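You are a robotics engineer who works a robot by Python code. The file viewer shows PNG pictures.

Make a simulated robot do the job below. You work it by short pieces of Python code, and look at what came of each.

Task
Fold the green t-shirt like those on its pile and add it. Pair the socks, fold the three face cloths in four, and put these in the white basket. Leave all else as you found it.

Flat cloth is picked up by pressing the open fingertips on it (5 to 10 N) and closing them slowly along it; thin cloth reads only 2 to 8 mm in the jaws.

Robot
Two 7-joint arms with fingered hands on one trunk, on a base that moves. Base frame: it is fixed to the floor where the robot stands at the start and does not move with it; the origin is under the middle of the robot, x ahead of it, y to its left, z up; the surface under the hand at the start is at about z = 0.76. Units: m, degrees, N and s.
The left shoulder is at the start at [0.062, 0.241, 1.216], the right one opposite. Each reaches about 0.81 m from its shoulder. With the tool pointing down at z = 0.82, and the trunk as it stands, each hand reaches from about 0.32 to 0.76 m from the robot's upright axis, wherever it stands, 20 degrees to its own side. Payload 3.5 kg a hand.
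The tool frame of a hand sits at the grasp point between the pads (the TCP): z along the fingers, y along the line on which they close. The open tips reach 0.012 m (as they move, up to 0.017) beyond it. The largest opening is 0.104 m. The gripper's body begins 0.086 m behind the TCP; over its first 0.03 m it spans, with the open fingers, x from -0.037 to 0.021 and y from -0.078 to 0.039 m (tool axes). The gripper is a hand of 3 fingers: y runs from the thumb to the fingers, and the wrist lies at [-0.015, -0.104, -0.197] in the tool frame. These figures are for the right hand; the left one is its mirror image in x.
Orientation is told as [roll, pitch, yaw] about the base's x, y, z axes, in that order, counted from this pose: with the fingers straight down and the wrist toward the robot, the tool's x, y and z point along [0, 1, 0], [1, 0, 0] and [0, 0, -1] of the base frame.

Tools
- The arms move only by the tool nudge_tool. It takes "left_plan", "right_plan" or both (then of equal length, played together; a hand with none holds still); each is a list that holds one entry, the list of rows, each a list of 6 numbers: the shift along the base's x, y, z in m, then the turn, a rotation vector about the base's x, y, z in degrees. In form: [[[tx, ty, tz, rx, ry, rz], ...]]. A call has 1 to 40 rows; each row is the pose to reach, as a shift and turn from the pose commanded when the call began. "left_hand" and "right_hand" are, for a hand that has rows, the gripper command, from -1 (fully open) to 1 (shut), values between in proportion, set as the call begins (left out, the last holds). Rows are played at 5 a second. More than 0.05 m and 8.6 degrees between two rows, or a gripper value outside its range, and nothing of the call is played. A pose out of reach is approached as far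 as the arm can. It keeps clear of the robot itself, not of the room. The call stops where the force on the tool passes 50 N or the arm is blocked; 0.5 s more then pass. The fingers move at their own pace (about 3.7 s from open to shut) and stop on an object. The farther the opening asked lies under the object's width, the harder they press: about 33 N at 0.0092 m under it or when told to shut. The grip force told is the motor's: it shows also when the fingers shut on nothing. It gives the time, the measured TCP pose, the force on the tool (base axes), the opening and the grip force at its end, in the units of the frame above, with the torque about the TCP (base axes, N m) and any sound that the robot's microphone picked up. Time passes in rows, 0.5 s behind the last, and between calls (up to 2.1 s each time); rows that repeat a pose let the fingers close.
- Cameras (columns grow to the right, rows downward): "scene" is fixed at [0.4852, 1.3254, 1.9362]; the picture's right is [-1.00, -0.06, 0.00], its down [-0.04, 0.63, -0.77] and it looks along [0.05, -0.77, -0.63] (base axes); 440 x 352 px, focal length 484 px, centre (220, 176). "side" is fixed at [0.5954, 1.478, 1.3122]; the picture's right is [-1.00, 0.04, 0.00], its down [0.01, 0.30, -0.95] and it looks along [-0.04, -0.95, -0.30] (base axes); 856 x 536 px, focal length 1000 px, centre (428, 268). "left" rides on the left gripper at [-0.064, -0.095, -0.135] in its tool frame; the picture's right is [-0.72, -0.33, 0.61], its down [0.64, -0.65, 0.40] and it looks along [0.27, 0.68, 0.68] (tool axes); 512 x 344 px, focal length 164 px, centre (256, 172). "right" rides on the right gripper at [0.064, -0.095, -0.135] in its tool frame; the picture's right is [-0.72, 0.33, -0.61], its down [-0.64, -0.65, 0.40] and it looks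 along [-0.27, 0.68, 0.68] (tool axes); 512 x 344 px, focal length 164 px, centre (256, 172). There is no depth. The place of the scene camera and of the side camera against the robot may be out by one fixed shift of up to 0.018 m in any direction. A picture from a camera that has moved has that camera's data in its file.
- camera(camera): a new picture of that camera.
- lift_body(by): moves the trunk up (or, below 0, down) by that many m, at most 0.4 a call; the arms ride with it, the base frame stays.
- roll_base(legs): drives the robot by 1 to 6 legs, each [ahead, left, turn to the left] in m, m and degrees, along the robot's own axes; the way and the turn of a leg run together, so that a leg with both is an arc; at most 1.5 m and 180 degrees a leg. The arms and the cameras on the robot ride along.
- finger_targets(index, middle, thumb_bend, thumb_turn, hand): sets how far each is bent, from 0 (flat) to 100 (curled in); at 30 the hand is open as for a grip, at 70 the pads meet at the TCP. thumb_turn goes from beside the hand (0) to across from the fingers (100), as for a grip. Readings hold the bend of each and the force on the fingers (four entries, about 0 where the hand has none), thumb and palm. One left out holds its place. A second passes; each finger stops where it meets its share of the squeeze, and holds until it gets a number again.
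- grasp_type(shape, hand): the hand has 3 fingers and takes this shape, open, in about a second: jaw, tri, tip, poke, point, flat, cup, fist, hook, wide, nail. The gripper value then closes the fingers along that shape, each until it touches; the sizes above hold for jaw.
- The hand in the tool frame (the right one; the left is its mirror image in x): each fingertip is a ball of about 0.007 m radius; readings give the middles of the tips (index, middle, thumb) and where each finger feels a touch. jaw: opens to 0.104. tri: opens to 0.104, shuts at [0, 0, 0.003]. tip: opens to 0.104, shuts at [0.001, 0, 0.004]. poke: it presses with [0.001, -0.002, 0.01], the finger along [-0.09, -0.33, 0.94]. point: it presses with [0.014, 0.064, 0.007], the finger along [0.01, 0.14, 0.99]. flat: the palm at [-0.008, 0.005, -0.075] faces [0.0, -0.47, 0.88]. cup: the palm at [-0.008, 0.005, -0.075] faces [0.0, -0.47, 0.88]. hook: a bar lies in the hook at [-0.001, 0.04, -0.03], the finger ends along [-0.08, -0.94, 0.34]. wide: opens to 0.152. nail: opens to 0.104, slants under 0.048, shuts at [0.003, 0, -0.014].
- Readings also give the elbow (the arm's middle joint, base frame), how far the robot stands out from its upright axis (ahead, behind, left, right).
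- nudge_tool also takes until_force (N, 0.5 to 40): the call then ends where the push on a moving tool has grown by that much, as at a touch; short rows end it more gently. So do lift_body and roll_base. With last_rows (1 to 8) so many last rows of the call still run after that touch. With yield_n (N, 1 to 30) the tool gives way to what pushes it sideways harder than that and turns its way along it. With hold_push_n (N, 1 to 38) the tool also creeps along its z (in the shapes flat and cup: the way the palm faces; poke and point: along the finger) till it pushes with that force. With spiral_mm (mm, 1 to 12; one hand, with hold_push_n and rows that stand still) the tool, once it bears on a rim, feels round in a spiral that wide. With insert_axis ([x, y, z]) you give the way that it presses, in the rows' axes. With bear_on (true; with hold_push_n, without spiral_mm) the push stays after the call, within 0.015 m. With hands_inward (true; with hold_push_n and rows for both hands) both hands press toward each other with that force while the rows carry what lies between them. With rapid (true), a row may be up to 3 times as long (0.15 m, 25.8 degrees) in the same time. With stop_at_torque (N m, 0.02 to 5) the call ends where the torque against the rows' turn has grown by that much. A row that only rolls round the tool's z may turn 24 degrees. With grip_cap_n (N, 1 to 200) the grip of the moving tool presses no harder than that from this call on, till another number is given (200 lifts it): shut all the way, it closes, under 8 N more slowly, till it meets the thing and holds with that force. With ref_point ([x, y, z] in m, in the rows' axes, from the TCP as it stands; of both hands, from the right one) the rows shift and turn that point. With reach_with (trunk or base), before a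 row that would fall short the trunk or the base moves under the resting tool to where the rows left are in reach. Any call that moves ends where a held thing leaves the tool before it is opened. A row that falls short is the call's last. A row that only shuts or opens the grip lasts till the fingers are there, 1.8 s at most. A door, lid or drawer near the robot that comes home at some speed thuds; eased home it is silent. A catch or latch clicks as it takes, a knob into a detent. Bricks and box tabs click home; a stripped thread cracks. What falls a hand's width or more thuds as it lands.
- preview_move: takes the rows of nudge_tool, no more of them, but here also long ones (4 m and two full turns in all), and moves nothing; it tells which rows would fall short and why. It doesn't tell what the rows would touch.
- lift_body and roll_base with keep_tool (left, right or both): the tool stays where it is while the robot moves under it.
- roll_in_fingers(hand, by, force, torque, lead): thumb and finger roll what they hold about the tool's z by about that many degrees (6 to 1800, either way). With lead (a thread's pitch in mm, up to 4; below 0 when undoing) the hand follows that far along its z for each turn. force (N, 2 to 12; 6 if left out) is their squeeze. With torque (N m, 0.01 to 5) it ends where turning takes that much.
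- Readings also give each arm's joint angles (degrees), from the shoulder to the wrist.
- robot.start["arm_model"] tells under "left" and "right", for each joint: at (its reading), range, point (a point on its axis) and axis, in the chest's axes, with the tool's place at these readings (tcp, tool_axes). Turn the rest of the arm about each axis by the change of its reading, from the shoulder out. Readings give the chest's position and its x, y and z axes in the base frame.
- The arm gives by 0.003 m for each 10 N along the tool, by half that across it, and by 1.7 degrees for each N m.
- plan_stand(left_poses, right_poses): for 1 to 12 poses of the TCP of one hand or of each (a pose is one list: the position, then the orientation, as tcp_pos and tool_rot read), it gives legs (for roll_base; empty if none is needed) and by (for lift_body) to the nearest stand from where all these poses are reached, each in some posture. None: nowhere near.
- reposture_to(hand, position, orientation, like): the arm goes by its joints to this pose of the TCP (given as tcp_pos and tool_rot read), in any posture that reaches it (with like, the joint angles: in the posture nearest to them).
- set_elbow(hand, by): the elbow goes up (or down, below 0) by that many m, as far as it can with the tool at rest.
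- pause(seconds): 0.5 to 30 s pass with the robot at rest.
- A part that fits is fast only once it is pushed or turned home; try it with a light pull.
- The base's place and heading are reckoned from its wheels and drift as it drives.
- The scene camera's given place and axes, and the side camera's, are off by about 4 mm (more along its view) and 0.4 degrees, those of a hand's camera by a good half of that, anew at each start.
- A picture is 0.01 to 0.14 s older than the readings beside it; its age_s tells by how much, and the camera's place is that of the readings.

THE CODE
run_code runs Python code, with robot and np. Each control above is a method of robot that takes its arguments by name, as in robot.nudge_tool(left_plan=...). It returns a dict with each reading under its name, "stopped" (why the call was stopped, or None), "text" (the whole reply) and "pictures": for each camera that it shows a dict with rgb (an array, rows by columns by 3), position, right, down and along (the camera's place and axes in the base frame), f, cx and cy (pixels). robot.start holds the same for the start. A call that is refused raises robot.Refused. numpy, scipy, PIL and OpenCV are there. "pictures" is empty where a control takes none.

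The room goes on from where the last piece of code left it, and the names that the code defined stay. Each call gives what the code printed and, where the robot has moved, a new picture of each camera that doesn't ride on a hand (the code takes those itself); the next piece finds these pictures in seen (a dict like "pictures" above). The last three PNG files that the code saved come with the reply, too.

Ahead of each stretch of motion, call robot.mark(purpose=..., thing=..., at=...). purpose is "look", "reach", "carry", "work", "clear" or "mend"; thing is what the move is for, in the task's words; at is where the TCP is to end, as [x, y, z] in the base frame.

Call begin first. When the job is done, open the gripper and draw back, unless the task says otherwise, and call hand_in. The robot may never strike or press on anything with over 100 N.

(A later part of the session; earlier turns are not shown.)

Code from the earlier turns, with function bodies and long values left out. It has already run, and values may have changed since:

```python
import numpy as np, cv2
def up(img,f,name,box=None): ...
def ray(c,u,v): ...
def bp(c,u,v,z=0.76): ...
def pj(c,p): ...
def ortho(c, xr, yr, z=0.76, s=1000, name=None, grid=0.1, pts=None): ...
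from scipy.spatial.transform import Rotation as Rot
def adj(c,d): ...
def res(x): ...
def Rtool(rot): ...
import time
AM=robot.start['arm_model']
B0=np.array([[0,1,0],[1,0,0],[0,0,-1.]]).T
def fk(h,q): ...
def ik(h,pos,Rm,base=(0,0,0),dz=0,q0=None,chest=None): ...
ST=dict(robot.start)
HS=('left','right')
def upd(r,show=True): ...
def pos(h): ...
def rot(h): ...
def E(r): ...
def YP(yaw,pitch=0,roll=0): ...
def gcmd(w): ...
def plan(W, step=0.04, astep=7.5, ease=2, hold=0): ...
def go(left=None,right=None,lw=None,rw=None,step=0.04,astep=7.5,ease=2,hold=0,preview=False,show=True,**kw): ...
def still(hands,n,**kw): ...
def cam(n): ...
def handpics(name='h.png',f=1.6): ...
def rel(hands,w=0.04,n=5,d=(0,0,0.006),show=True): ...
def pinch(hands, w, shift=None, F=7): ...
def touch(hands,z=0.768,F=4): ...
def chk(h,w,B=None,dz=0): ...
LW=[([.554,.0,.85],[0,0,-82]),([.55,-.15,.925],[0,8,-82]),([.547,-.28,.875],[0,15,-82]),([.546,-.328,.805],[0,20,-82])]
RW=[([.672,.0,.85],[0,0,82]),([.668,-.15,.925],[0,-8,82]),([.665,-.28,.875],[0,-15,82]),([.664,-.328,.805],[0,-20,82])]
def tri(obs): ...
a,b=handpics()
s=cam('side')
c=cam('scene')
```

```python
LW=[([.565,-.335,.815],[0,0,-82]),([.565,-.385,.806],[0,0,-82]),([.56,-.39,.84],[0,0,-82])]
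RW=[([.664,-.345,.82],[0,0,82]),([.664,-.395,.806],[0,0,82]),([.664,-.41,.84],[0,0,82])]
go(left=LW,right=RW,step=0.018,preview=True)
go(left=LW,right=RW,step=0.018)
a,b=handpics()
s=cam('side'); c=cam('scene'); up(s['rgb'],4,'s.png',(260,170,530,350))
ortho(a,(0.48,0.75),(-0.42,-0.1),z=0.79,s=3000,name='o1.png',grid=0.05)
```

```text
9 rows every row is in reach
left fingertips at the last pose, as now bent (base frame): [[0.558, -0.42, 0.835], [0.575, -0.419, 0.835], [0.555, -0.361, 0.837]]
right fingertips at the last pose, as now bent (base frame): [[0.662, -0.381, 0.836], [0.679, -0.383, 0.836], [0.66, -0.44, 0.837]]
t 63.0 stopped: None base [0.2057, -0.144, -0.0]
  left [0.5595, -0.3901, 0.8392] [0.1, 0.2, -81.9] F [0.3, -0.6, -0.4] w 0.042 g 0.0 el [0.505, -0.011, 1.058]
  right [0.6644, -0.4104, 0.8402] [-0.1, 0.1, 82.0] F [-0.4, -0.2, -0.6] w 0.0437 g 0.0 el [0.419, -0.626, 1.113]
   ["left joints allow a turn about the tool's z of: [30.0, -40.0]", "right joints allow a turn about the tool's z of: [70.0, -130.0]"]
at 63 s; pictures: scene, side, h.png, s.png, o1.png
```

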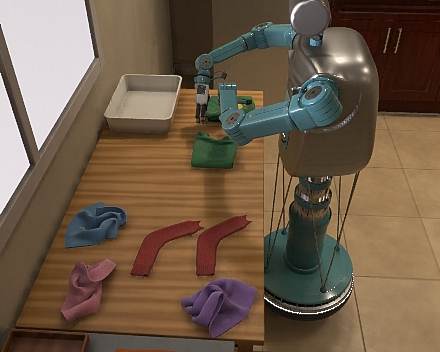

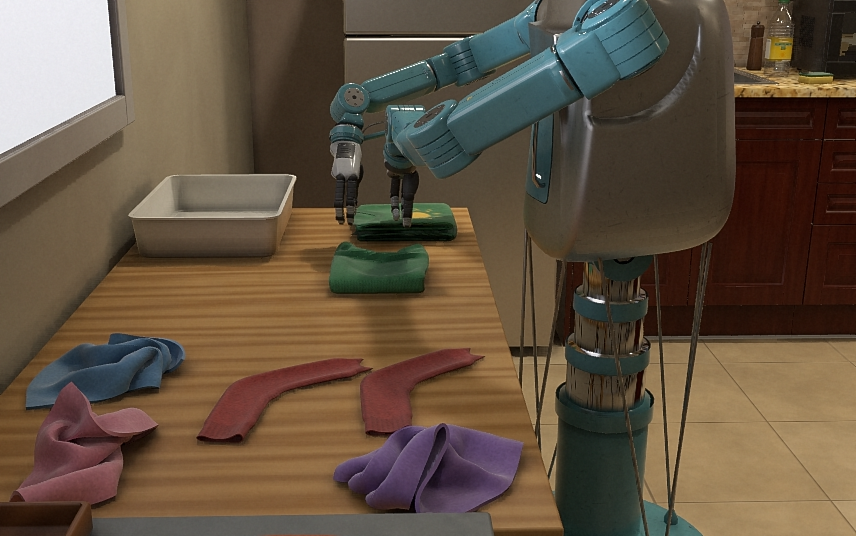

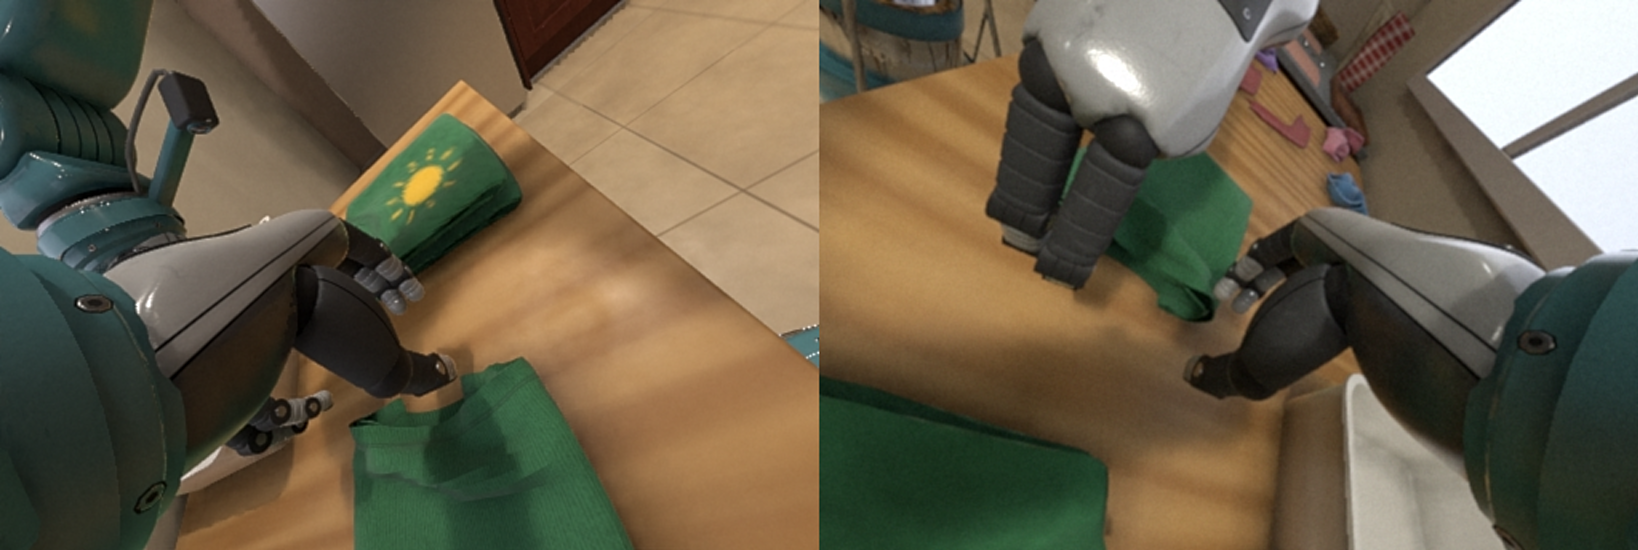

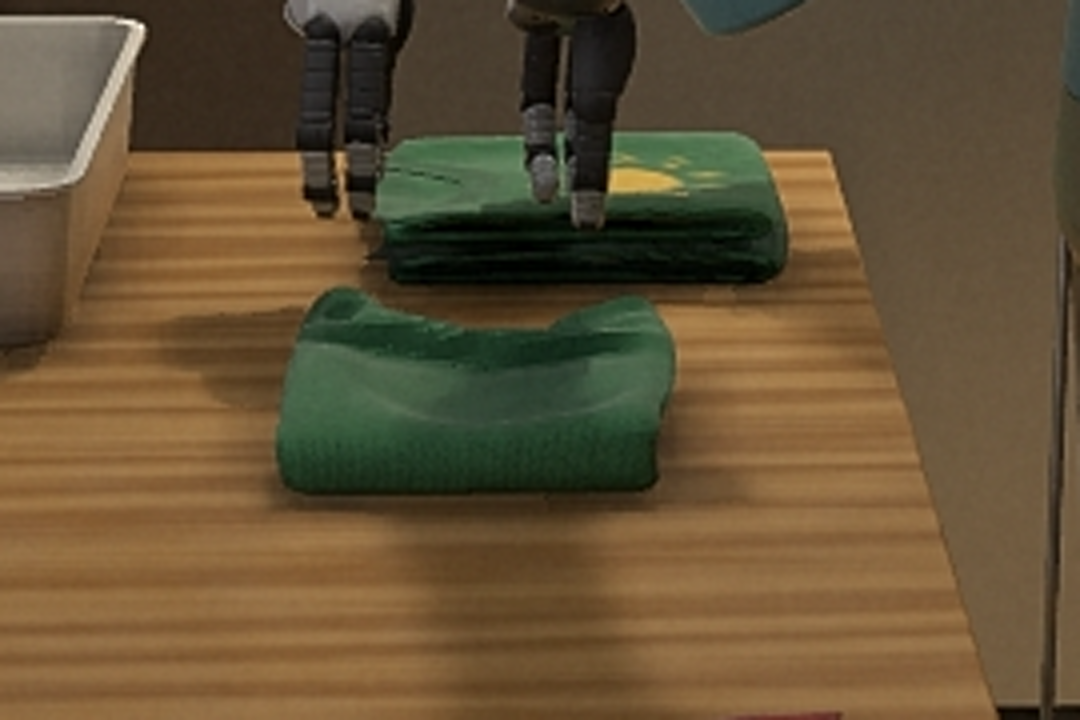

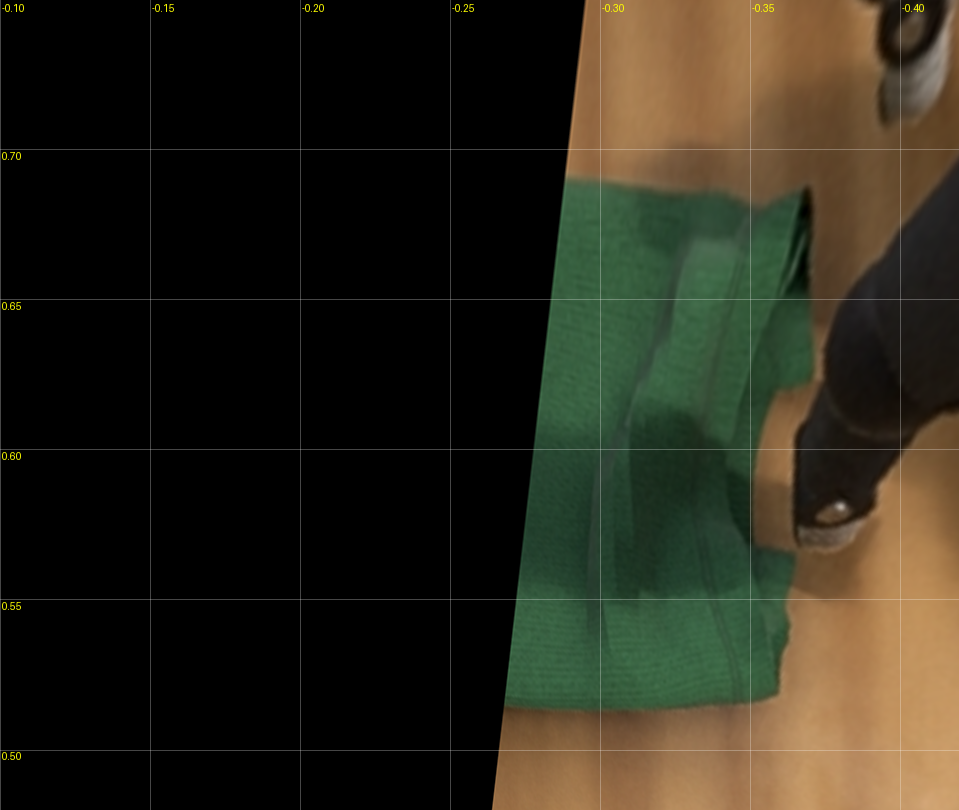

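```python
def seq_ok(h,w,B,dz,q=None):
    q=np.array(ST[h+'_joint angles'],float) if q is None else q; tot=0; mm=99; rg=np.array(AM[h]['range'])
    for p,r in w:
        q,e,el=ik(h,p,E(r).as_matrix()@B0,B,dz,q0=q); tot=max(tot,e); mm=min(mm,np.min(np.minimum(q-rg[:,0],rg[:,1]-q)))
    return tot,mm,q
PL=[([.66,-.523,1.02],[0,0,-172]),([.56,-.523,.92],[0,8,-172]),([.465,-.523,.835],[0,20,-172])]
PR=[([.66,-.633,1.02],[0,0,-8]),([.56,-.633,.92],[0,-8,-8]),([.465,-.633,.835],[0,-20,-8])]
t0=time.time()
for dz in (0,0.12):
  for hd in (-30,-50,-70):
    for bx,by in((0.18,-0.25),(0.18,-0.35),(0.18,-0.45),(0.1,-0.4)):
        l_=seq_ok('left',PL,(bx,by,hd),dz); r_=seq_ok('right',PR,(bx,by,hd),dz)
        print(dz,hd,bx,by,l_[:2],r_[:2])
print(time.time()-t0)
chk('left',[([.555,-.18,.785],[0,-20,-82]),([.555,-.25,.93],[0,-10,-82]),([.555,-.3,1.03],[0,0,-82])])
chk('right',[([.665,-.18,.785],[0,20,82]),([.665,-.25,.93],[0,10,82]),([.665,-.3,1.03],[0,0,82])])
ortho(c,(0.45,0.75),(-0.42,-0.1),z=0.785,s=3000,name='o1.png',grid=0.05)
```

```text
0 -30 0.18 -0.25 (18.6, np.float64(7.0)) (0, np.float64(20.0))
0 -30 0.18 -0.35 (0, np.float64(2.0)) (0, np.float64(14.0))
0 -30 0.18 -0.45 (0, np.float64(1.0)) (0, np.float64(15.0))
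0 -30 0.1 -0.4 (0, np.float64(0.0)) (0, np.float64(22.0))
0 -50 0.18 -0.25 (0, np.float64(7.0)) (0, np.float64(16.0))
0 -50 0.18 -0.35 (0, np.float64(8.0)) (0, np.float64(11.0))
0 -50 0.18 -0.45 (0, np.float64(7.0)) (0, np.float64(1.0))
0 -50 0.1 -0.4 (0, np.float64(1.0)) (33.9, np.float64(0.0))
0 -70 0.18 -0.25 (0, np.float64(18.0)) (55.0, np.float64(0.0))
0 -70 0.18 -0.35 (0, np.float64(8.0)) (56.6, np.float64(0.0))
0 -70 0.18 -0.45 (22.9, np.float64(0.0)) (77.8, np.float64(0.0))
0 -70 0.1 -0.4 (0, np.float64(8.0)) (125.6, np.float64(0.0))
0.12 -30 0.18 -0.25 (25.8, np.float64(6.0)) (0, np.float64(44.0))
0.12 -30 0.18 -0.35 (0, np.float64(12.0)) (0, np.float64(36.0))
0.12 -30 0.18 -0.45 (0, np.float64(12.0)) (0, np.float64(24.0))
0.12 -30 0.1 -0.4 (3.5, np.float64(7.0)) (0, np.float64(20.0))
0.12 -50 0.18 -0.25 (0, np.float64(17.0)) (0, np.float64(13.0))
0.12 -50 0.18 -0.35 (0, np.float64(20.0)) (0, np.float64(9.0))
0.12 -50 0.18 -0.45 (0, np.float64(27.0)) (0, np.float64(0.0))
0.12 -50 0.1 -0.4 (0, np.float64(13.0)) (41.4, np.float64(0.0))
0.12 -70 0.18 -0.25 (0, np.float64(30.0)) (63.5, np.float64(0.0))
0.12 -70 0.18 -0.35 (0, np.float64(28.0)) (61.7, np.float64(0.0))
0.12 -70 0.18 -0.45 (0, np.float64(16.0)) (77.7, np.float64(0.0))
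0.12 -70 0.1 -0.4 (0, np.float64(27.0)) (131.0, np.float64(0.0))
14.014645099639893
left [ 0.555 -0.18   0.785] [  0. -20. -82.] [ 58.  32. -98. 102.  61. -14. -12.] 0.0 [0.48 0.23 1.04]
left [ 0.555 -0.25   0.93 ] [  0. -10. -82.] [ 74.  19. -89. 113.  57. -47.  16.] 0.0 [0.54 0.17 1.1 ]
left [ 0.555 -0.3    1.03 ] [  0.   0. -82.] [ 90.   3. -81. 102.  74. -64.  18.] 0.0 [0.57 0.08 1.18]
right [ 0.665 -0.18   0.785] [ 0. 20. 82.] [ 66.  16. -85.  77.  69. -64. -22.] 0.0 [ 0.53 -0.44  1.07]
right [ 0.665 -0.25   0.93 ] [ 0. 10. 82.] [ 74.  38. -73. 101.  83. -71. -23.] 0.0 [ 0.51 -0.55  1.12]
right [ 0.665 -0.3    1.03 ] [ 0.  0. 82.] [ 77.  50. -62. 105. 100. -74. -31.] 0.0 [ 0.47 -0.6   1.16]
at 63 s; pictures: o1.png
```

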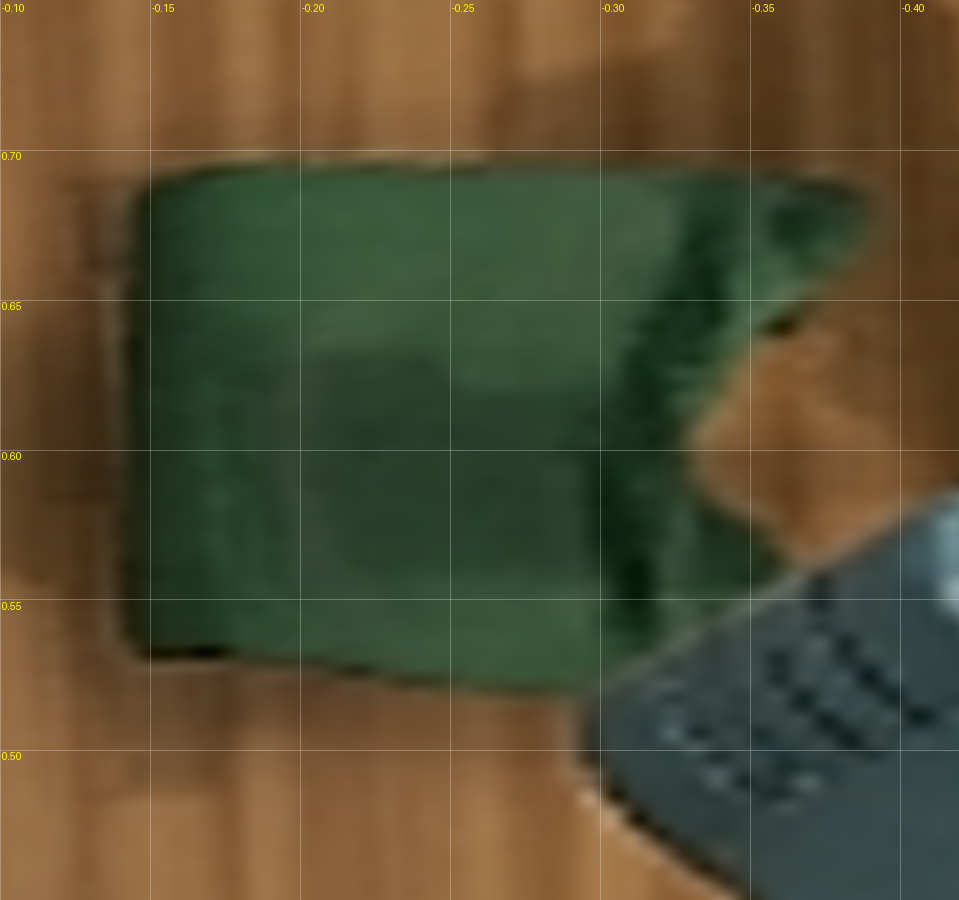

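```python
robot.mark(purpose='reach',thing='green t-shirt',at=[0.667,-0.181,0.781])
LW=[([.556,-.28,.85],[0,-10,-82]),([.555,-.185,.83],[0,-20,-82]),([.555,-.181,.789],[0,-20,-82])]
RW=[([.666,-.29,.85],[0,10,82]),([.667,-.185,.83],[0,20,82]),([.667,-.181,.789],[0,20,82])]
go(left=LW,right=RW,step=0.03,preview=True)
go(left=LW,right=RW,step=0.03,lw=0.06,rw=0.06)
a,b=handpics()
s=cam('side'); up(s['rgb'],4,'s.png',(260,170,530,350))
```

```text
11 rows every row is in reach
left fingertips at the last pose, as now bent (base frame): [[0.553, -0.21, 0.795], [0.57, -0.209, 0.796], [0.551, -0.154, 0.776]]
right fingertips at the last pose, as now bent (base frame): [[0.665, -0.154, 0.775], [0.681, -0.157, 0.775], [0.663, -0.21, 0.796]]
t 65.7 stopped: None base [0.2057, -0.144, -0.0]
  left [0.5552, -0.1807, 0.789] [0.2, -19.8, -82.1] F [0.4, -0.3, 0.4] w 0.0602 g 0.0 el [0.467, 0.237, 1.031]
  right [0.6669, -0.181, 0.7889] [0.3, 20.0, 82.0] F [0.2, 0.4, 0.1] w 0.0592 g 0.0 el [0.532, -0.443, 1.075]
   ["left joints allow a turn about the tool's z of: [0.0, -90.0]", "right joints allow a turn about the tool's z of: [60.0, -50.0]"]
at 66 s; pictures: scene, side, h.png, s.png
```

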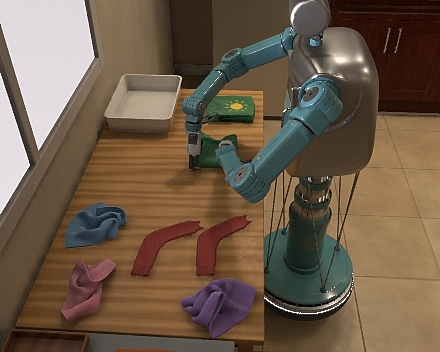

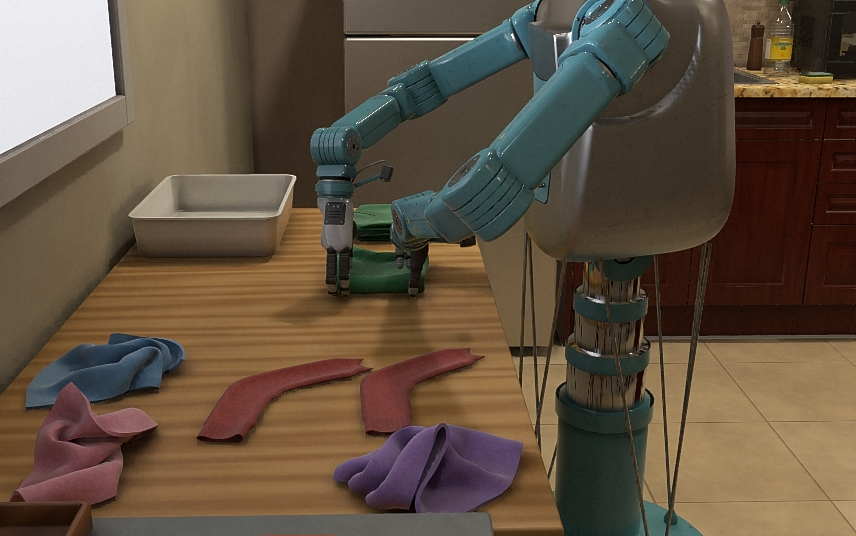

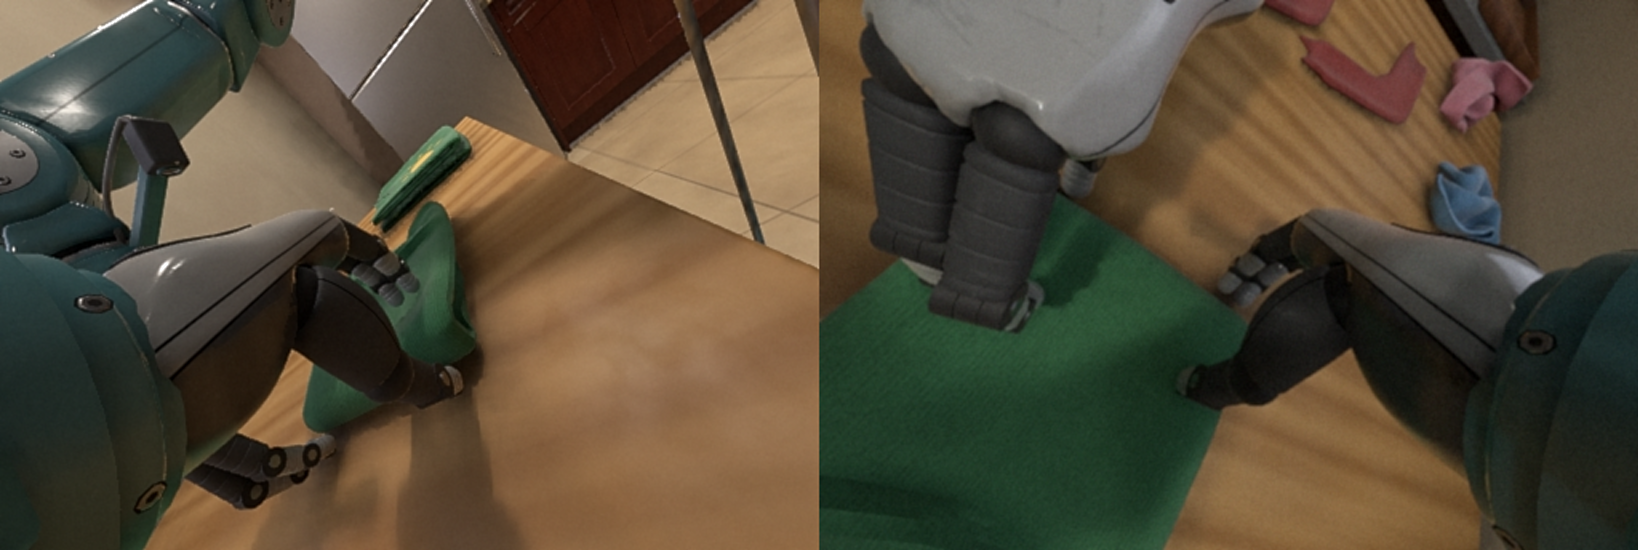

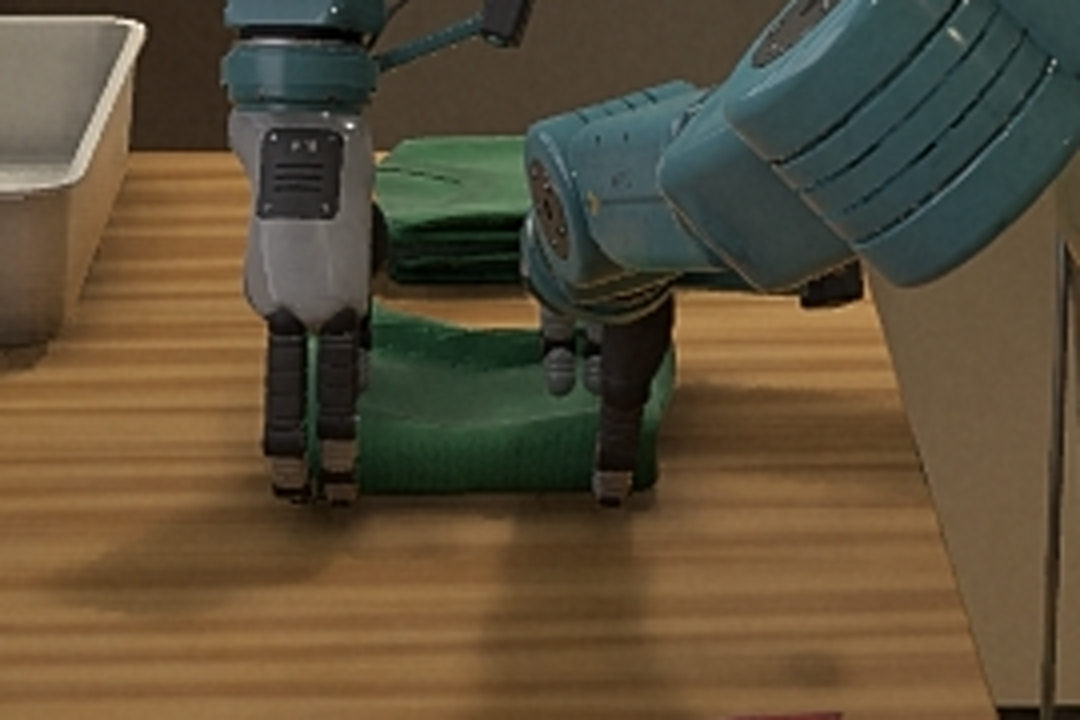

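```python
rows=[[0,-0.008*min(1,(i+1)/10),-0.002-0.010*min(1,(i+1)/10),0,0,0] for i in range(12)]
upd(robot.nudge_tool(left_plan=[rows],right_plan=[rows],left_hand=1,right_hand=1))
robot.mark(purpose='carry',thing='green t-shirt',at=[0.465,-0.633,0.835])
go(left=[([.555,-.21,.84],[0,-12,-82]),([.555,-.28,.925],[0,0,-82])],right=[([.667,-.21,.84],[0,12,82]),([.667,-.28,.925],[0,0,82])],step=0.022)
a,b=handpics()
s=cam('side'); up(s['rgb'],4,'s.png',(260,130,530,350))
```

```text
t 68.6 stopped: None base [0.2057, -0.1441, -0.0]
  left [0.5551, -0.1902, 0.7797] [0.3, -20.1, -82.2] F [1.5, -0.7, 4.9] w 0.0028 g 33.2 el [0.468, 0.227, 1.025]
  right [0.6665, -0.1886, 0.7776] [0.3, 20.0, 82.0] F [-1.0, 1.5, 2.4] w 0.0 g 32.7 el [0.529, -0.447, 1.07]
   ["left joints allow a turn about the tool's z of: [0.0, -80.0]", "right joints allow a turn about the tool's z of: [60.0, -50.0]"]
t 71.1 stopped: None base [0.2057, -0.144, -0.0]
  left [0.5554, -0.279, 0.9228] [-0.2, -0.1, -81.9] F [1.4, -0.8, -0.5] w 0.0 g 33.0 el [0.546, 0.104, 1.086]
  right [0.6673, -0.2802, 0.9244] [0.1, 0.0, 82.1] F [-1.2, 0.5, -1.2] w 0.0 g 32.8 el [0.474, -0.587, 1.122]
   ["left joints allow a turn about the tool's z of: [90.0, -110.0]", "right joints allow a turn about the tool's z of: [70.0, -150.0]"]
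at 71 s; pictures: scene, side, h.png, s.png
```

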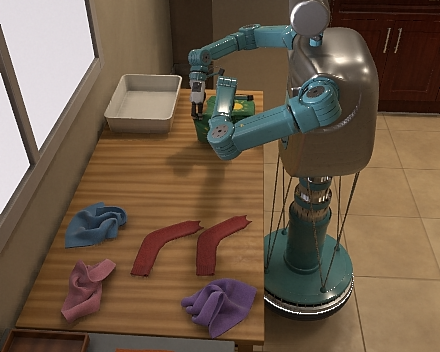

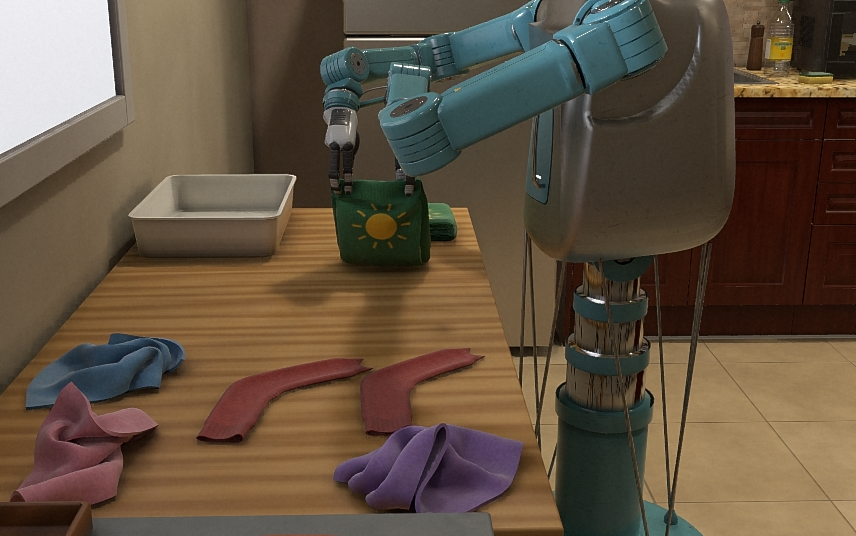

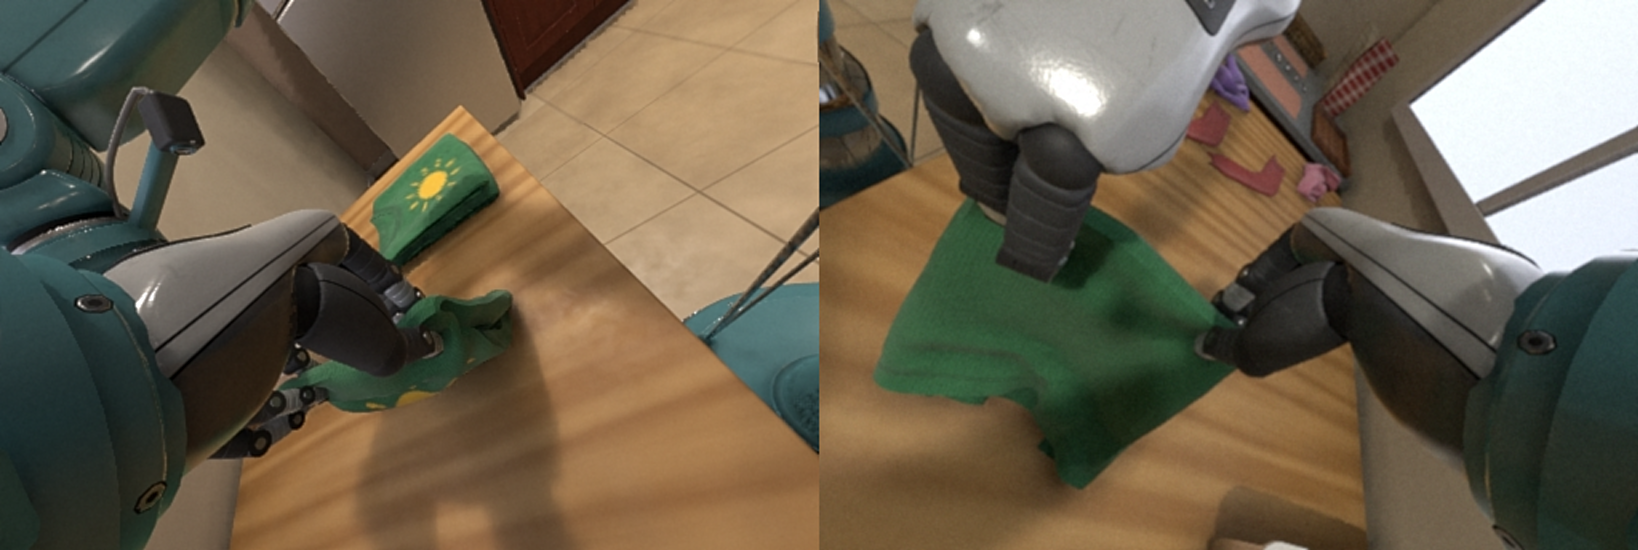

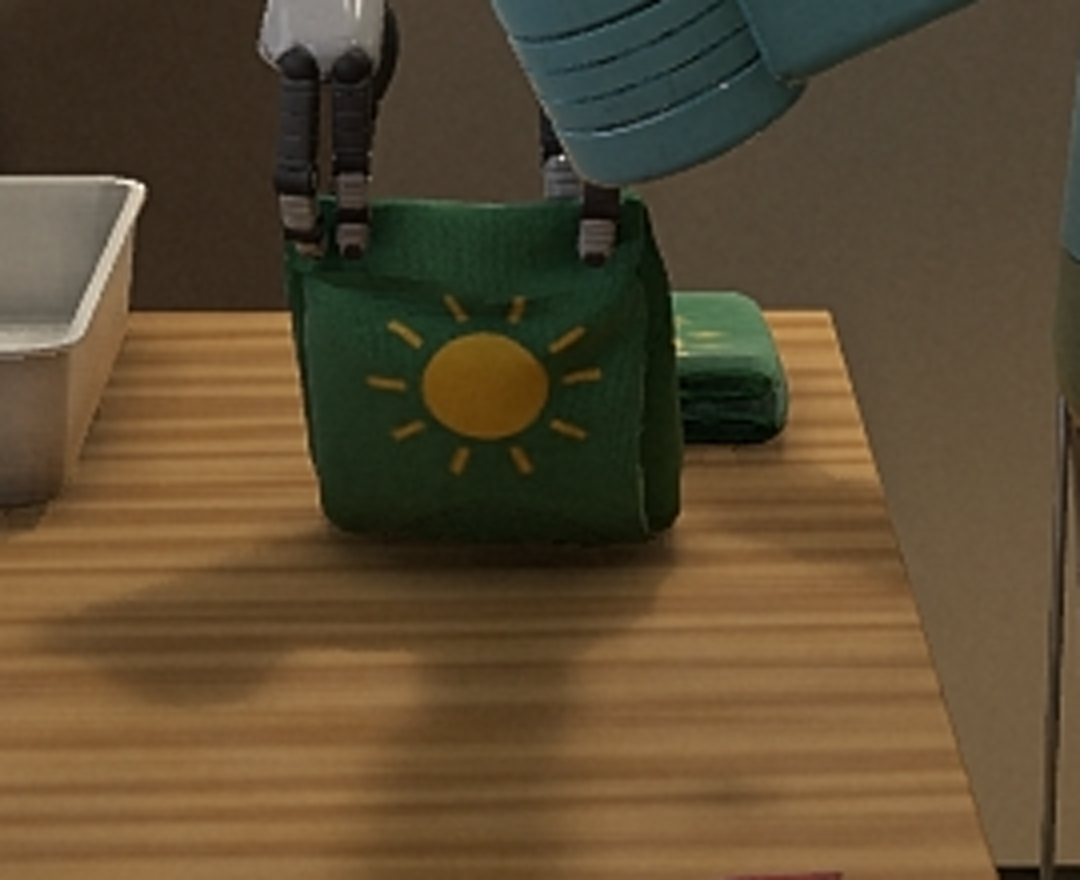

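```python
upd(robot.lift_body(by=0.11))
def roll_to(x,y,hd,**kw):
    bx,by,bh=ST['robot x, y, heading']; d=Rot.from_euler('z',-bh,degrees=True).apply([x-bx,y-by,0])
    th=np.radians(hd-bh)
    if abs(th)>1e-3:   # arc: solve for the body-frame way
        M=np.array([[np.sin(th),-(1-np.cos(th))],[1-np.cos(th),np.sin(th)]])/th; d[:2]=np.linalg.solve(M,d[:2])
    return upd(robot.roll_base(legs=[[float(d[0]),float(d[1]),float(hd-bh)]],**kw))
roll_to(0.18,-0.33,-30)
print(ST['chest position'],ST['chest axes'])
def pair(cx,cy,z,ang,pl,pr,half=0.056,yl=-82,yr=82):
    d=Rot.from_euler('z',ang,degrees=True).apply([half,0,0]); cc=np.array([cx,cy,z])
    return (cc-d,YP(yl+ang,pl)),(cc+d,YP(yr+ang,pr))
W=[pair(.58,-.61,1.035,-60,0,0),pair(.665,-.578,1.03,-90,0,0)]
go(left=[w[0] for w in W],right=[w[1] for w in W],step=0.025,astep=6,preview=True)
W2=W+[pair(.63,-.578,.985,-90,3,-3),pair(.54,-.578,.90,-90,10,-10),pair(.47,-.578,.84,-90,20,-20)]
go(left=[w[0] for w in W2],right=[w[1] for w in W2],preview=True)
```

```text
t 73.3 stopped: None base [0.2057, -0.1441, -0.0]
  left [0.5555, -0.2795, 1.0319] [-0.3, -0.2, -81.9] F [1.2, -0.6, -0.3] w 0.0 g 33.1 el [0.504, 0.094, 1.166]
  right [0.6677, -0.2802, 1.0332] [-0.3, 0.1, 82.1] F [-1.6, 0.1, -0.4] w 0.0 g 33.2 el [0.45, -0.556, 1.183]
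t 75.5 stopped: None base [0.1815, -0.3259, -29.1]
  left [0.4187, -0.6166, 1.0323] [-0.2, -0.1, -110.9] F [1.4, -1.4, -0.6] w 0.0 g 32.8 el [0.556, -0.265, 1.166]
  right [0.5163, -0.6715, 1.0341] [-0.4, 0.0, 53.1] F [-1.8, 1.8, -0.5] w 0.0 g 32.6 el [0.193, -0.807, 1.184]
[0.1991, -0.3372, 1.3286] [[0.8728, -0.4854, -0.0505], [0.486, 0.8739, 0.0004], [0.0439, -0.0249, 0.9987]]
13 rows left hand would fall short: row 13 (row 13: the arm is stretched; short by 0.009 m and 2.0 degrees; the last pose is in reach with the trunk moved by -0.05 m; with reach_with the robot looks for a place from which the rows are in reach)
left fingertips at the last pose, as now bent (base frame): [[0.659, -0.516, 1.025], [0.661, -0.531, 1.026], [0.677, -0.519, 1.027]]
right fingertips at the last pose, as now bent (base frame): [[0.669, -0.628, 1.026], [0.668, -0.646, 1.025], [0.651, -0.633, 1.027]]
17 rows left hand would fall short: row 9 (row 9: the arm is stretched; short by 0.004 m and 1.0 degrees; another posture of the arm reaches the last pose; with reach_with the robot looks for a place from which the rows are in reach)
left fingertips at the last pose, as now bent (base frame): [[0.466, -0.516, 0.834], [0.468, -0.531, 0.835], [0.482, -0.519, 0.841]]
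right fingertips at the last pose, as now bent (base frame): [[0.475, -0.628, 0.837], [0.475, -0.646, 0.837], [0.458, -0.633, 0.832]]
at 76 s; pictures: scene, side
```

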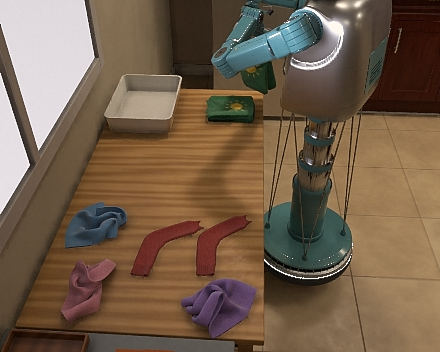

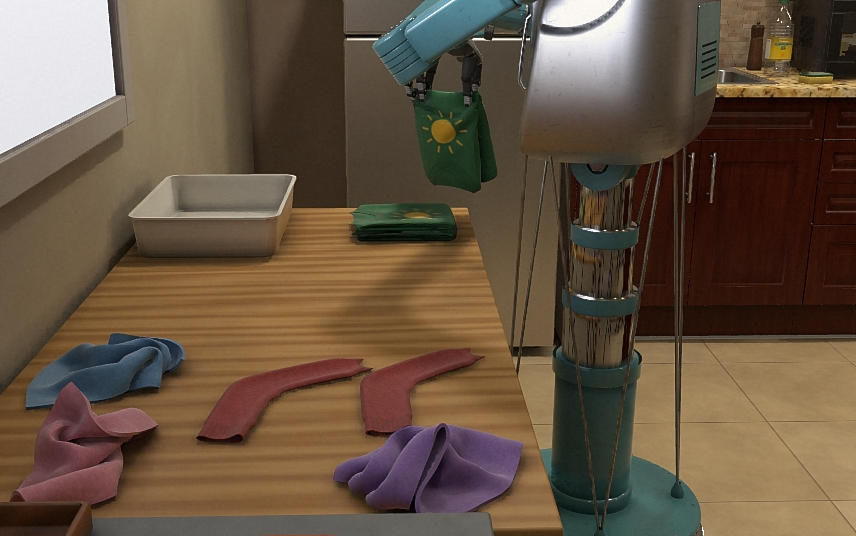

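```python
W=[pair(.58,-.61,1.035,-60,6,-6),pair(.672,-.578,1.02,-90,18,-18)]
go(left=[w[0] for w in W],right=[w[1] for w in W],step=0.025,astep=6,preview=True)
W2=W+[pair(.635,-.578,.975,-90,18,-18),pair(.55,-.578,.90,-90,20,-20),pair(.475,-.578,.84,-90,22,-22)]
go(left=[w[0] for w in W2],right=[w[1] for w in W2],step=0.025,preview=True)
a,b=handpics()
```

```text
13 rows every row is in reach
left fingertips at the last pose, as now bent (base frame): [[0.668, -0.516, 1.014], [0.67, -0.531, 1.015], [0.684, -0.519, 1.021]]
right fingertips at the last pose, as now bent (base frame): [[0.677, -0.628, 1.017], [0.677, -0.646, 1.017], [0.66, -0.633, 1.013]]
24 rows every row is in reach
left fingertips at the last pose, as now bent (base frame): [[0.472, -0.516, 0.834], [0.473, -0.531, 0.835], [0.487, -0.519, 0.842]]
right fingertips at the last pose, as now bent (base frame): [[0.48, -0.628, 0.837], [0.48, -0.646, 0.837], [0.463, -0.633, 0.832]]
at 78 s; pictures: scene, side, h.png
```

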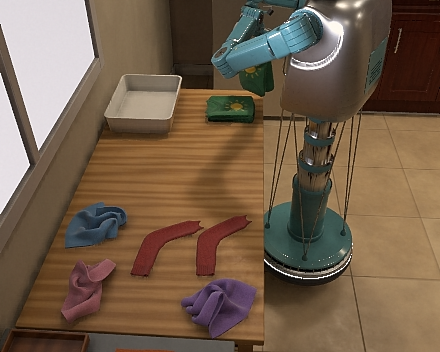

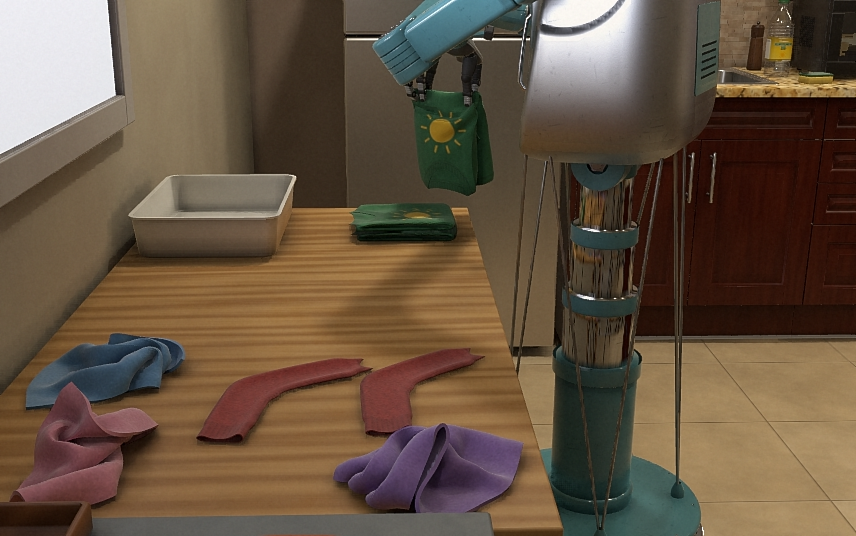

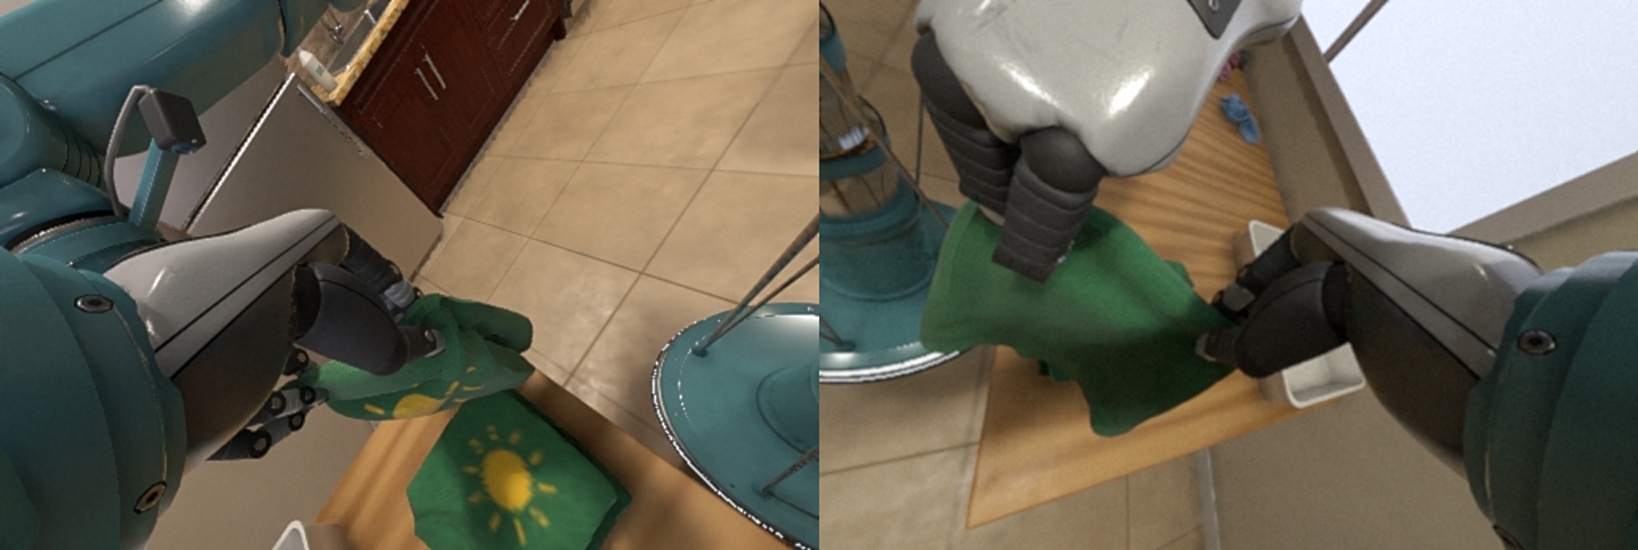

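```python
ortho(a,(0.38,0.72),(-0.75,-0.42),z=0.801,s=2000,name='o2.png',grid=0.05)
go(left=[w[0] for w in W],right=[w[1] for w in W],step=0.025,astep=6,hold=2)
a,b=handpics()
s=cam('side'); up(s['rgb'],4,'s.png',(260,40,530,270))
```

```text
t 82.2 stopped: None base [0.1814, -0.3261, -29.1]
  left [0.6717, -0.5225, 1.0205] [-0.1, 18.0, -172.4] F [-1.6, -3.6, -0.7] w 0.0 g 33.4 el [0.588, -0.282, 1.25]
  right [0.6726, -0.6335, 1.0199] [0.2, -18.1, -8.3] F [-1.6, 2.5, 1.5] w 0.0 g 33.1 el [0.2519, -0.711, 1.116]
   ["left joints allow a turn about the tool's z of: [20.0, -160.0]", "right joints allow a turn about the tool's z of: [70.0, -110.0]"]
at 83 s; pictures: scene, side, o2.png, h.png, s.png
```

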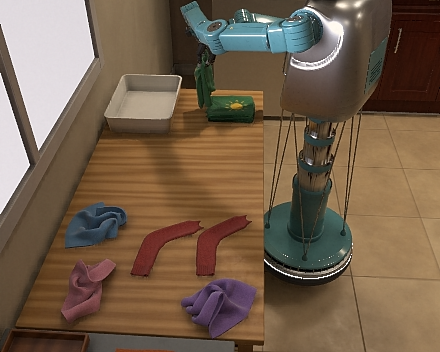

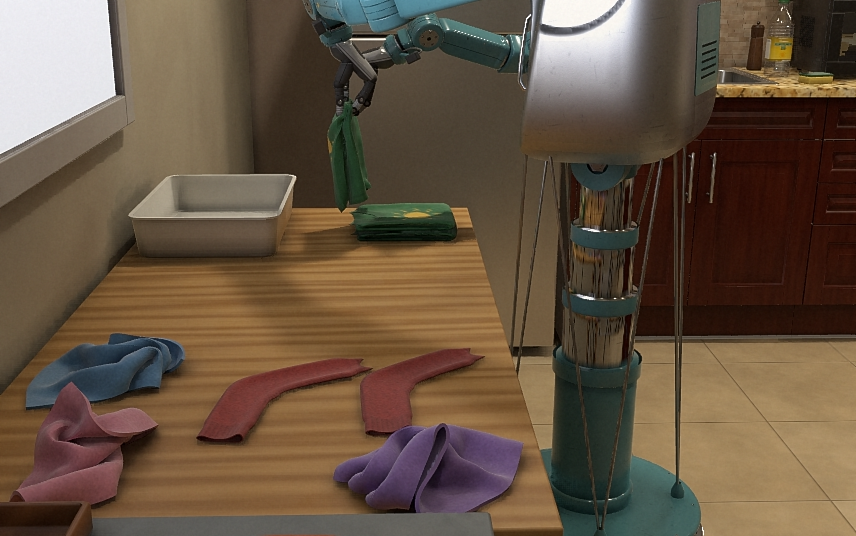

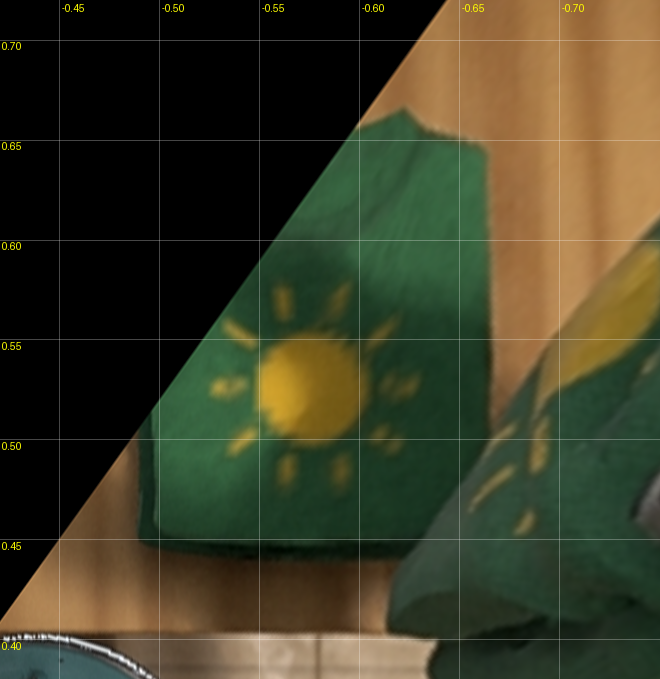

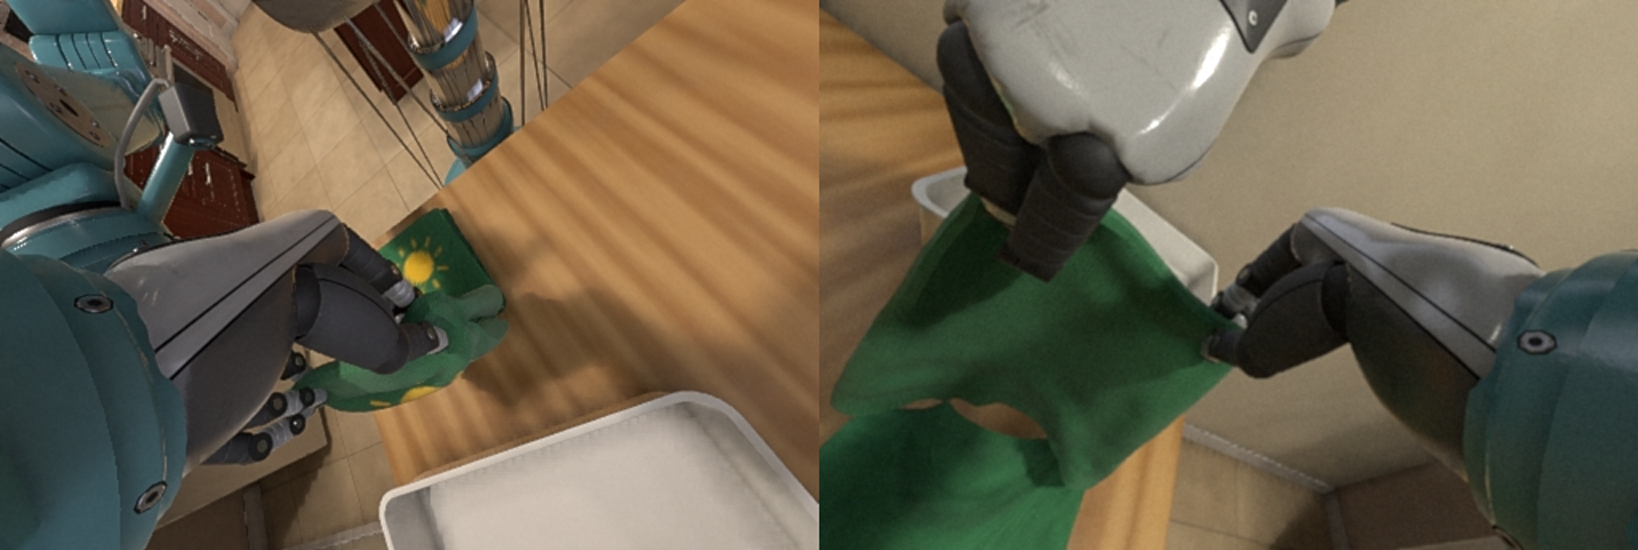

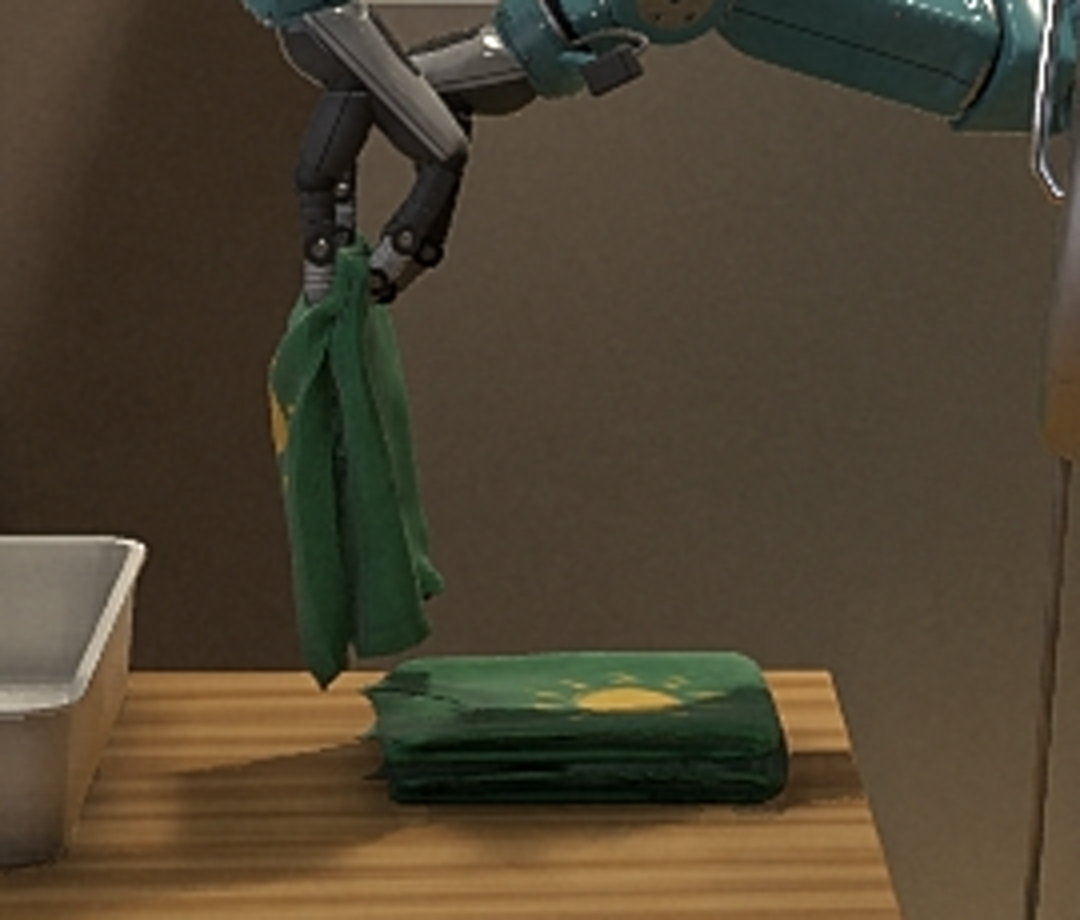

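```python
W=[pair(.684,-.578,.995,-90,22,-22),pair(.665,-.578,.978,-90,22,-22),pair(.60,-.578,.95,-90,22,-22)]
go(left=[w[0] for w in W],right=[w[1] for w in W],step=0.015,preview=True)
go(left=[w[0] for w in W],right=[w[1] for w in W],step=0.015)
a,b=handpics()
s=cam('side'); up(s['rgb'],5,'s.png',(290,90,510,270))
```

```text
11 rows every row is in reach
left fingertips at the last pose, as now bent (base frame): [[0.597, -0.516, 0.943], [0.6, -0.53, 0.944], [0.612, -0.515, 0.951]]
right fingertips at the last pose, as now bent (base frame): [[0.604, -0.629, 0.947], [0.607, -0.645, 0.947], [0.588, -0.638, 0.943]]
t 87.6 stopped: None base [0.1814, -0.3261, -29.1]
  left [0.6008, -0.5227, 0.9497] [0.3, 22.1, -171.8] F [0.1, -3.3, -1.3] w 0.0 g 33.4 el [0.581, -0.259, 1.202]
  right [0.6, -0.634, 0.9503] [0.0, -21.9, -7.9] F [-0.7, 3.1, 1.0] w 0.0 g 32.7 el [0.164, -0.714, 1.077]
   ["left joints allow a turn about the tool's z of: [80.0, -160.0]", "right joints allow a turn about the tool's z of: [60.0, -50.0]"]
at 88 s; pictures: scene, side, h.png, s.png
```

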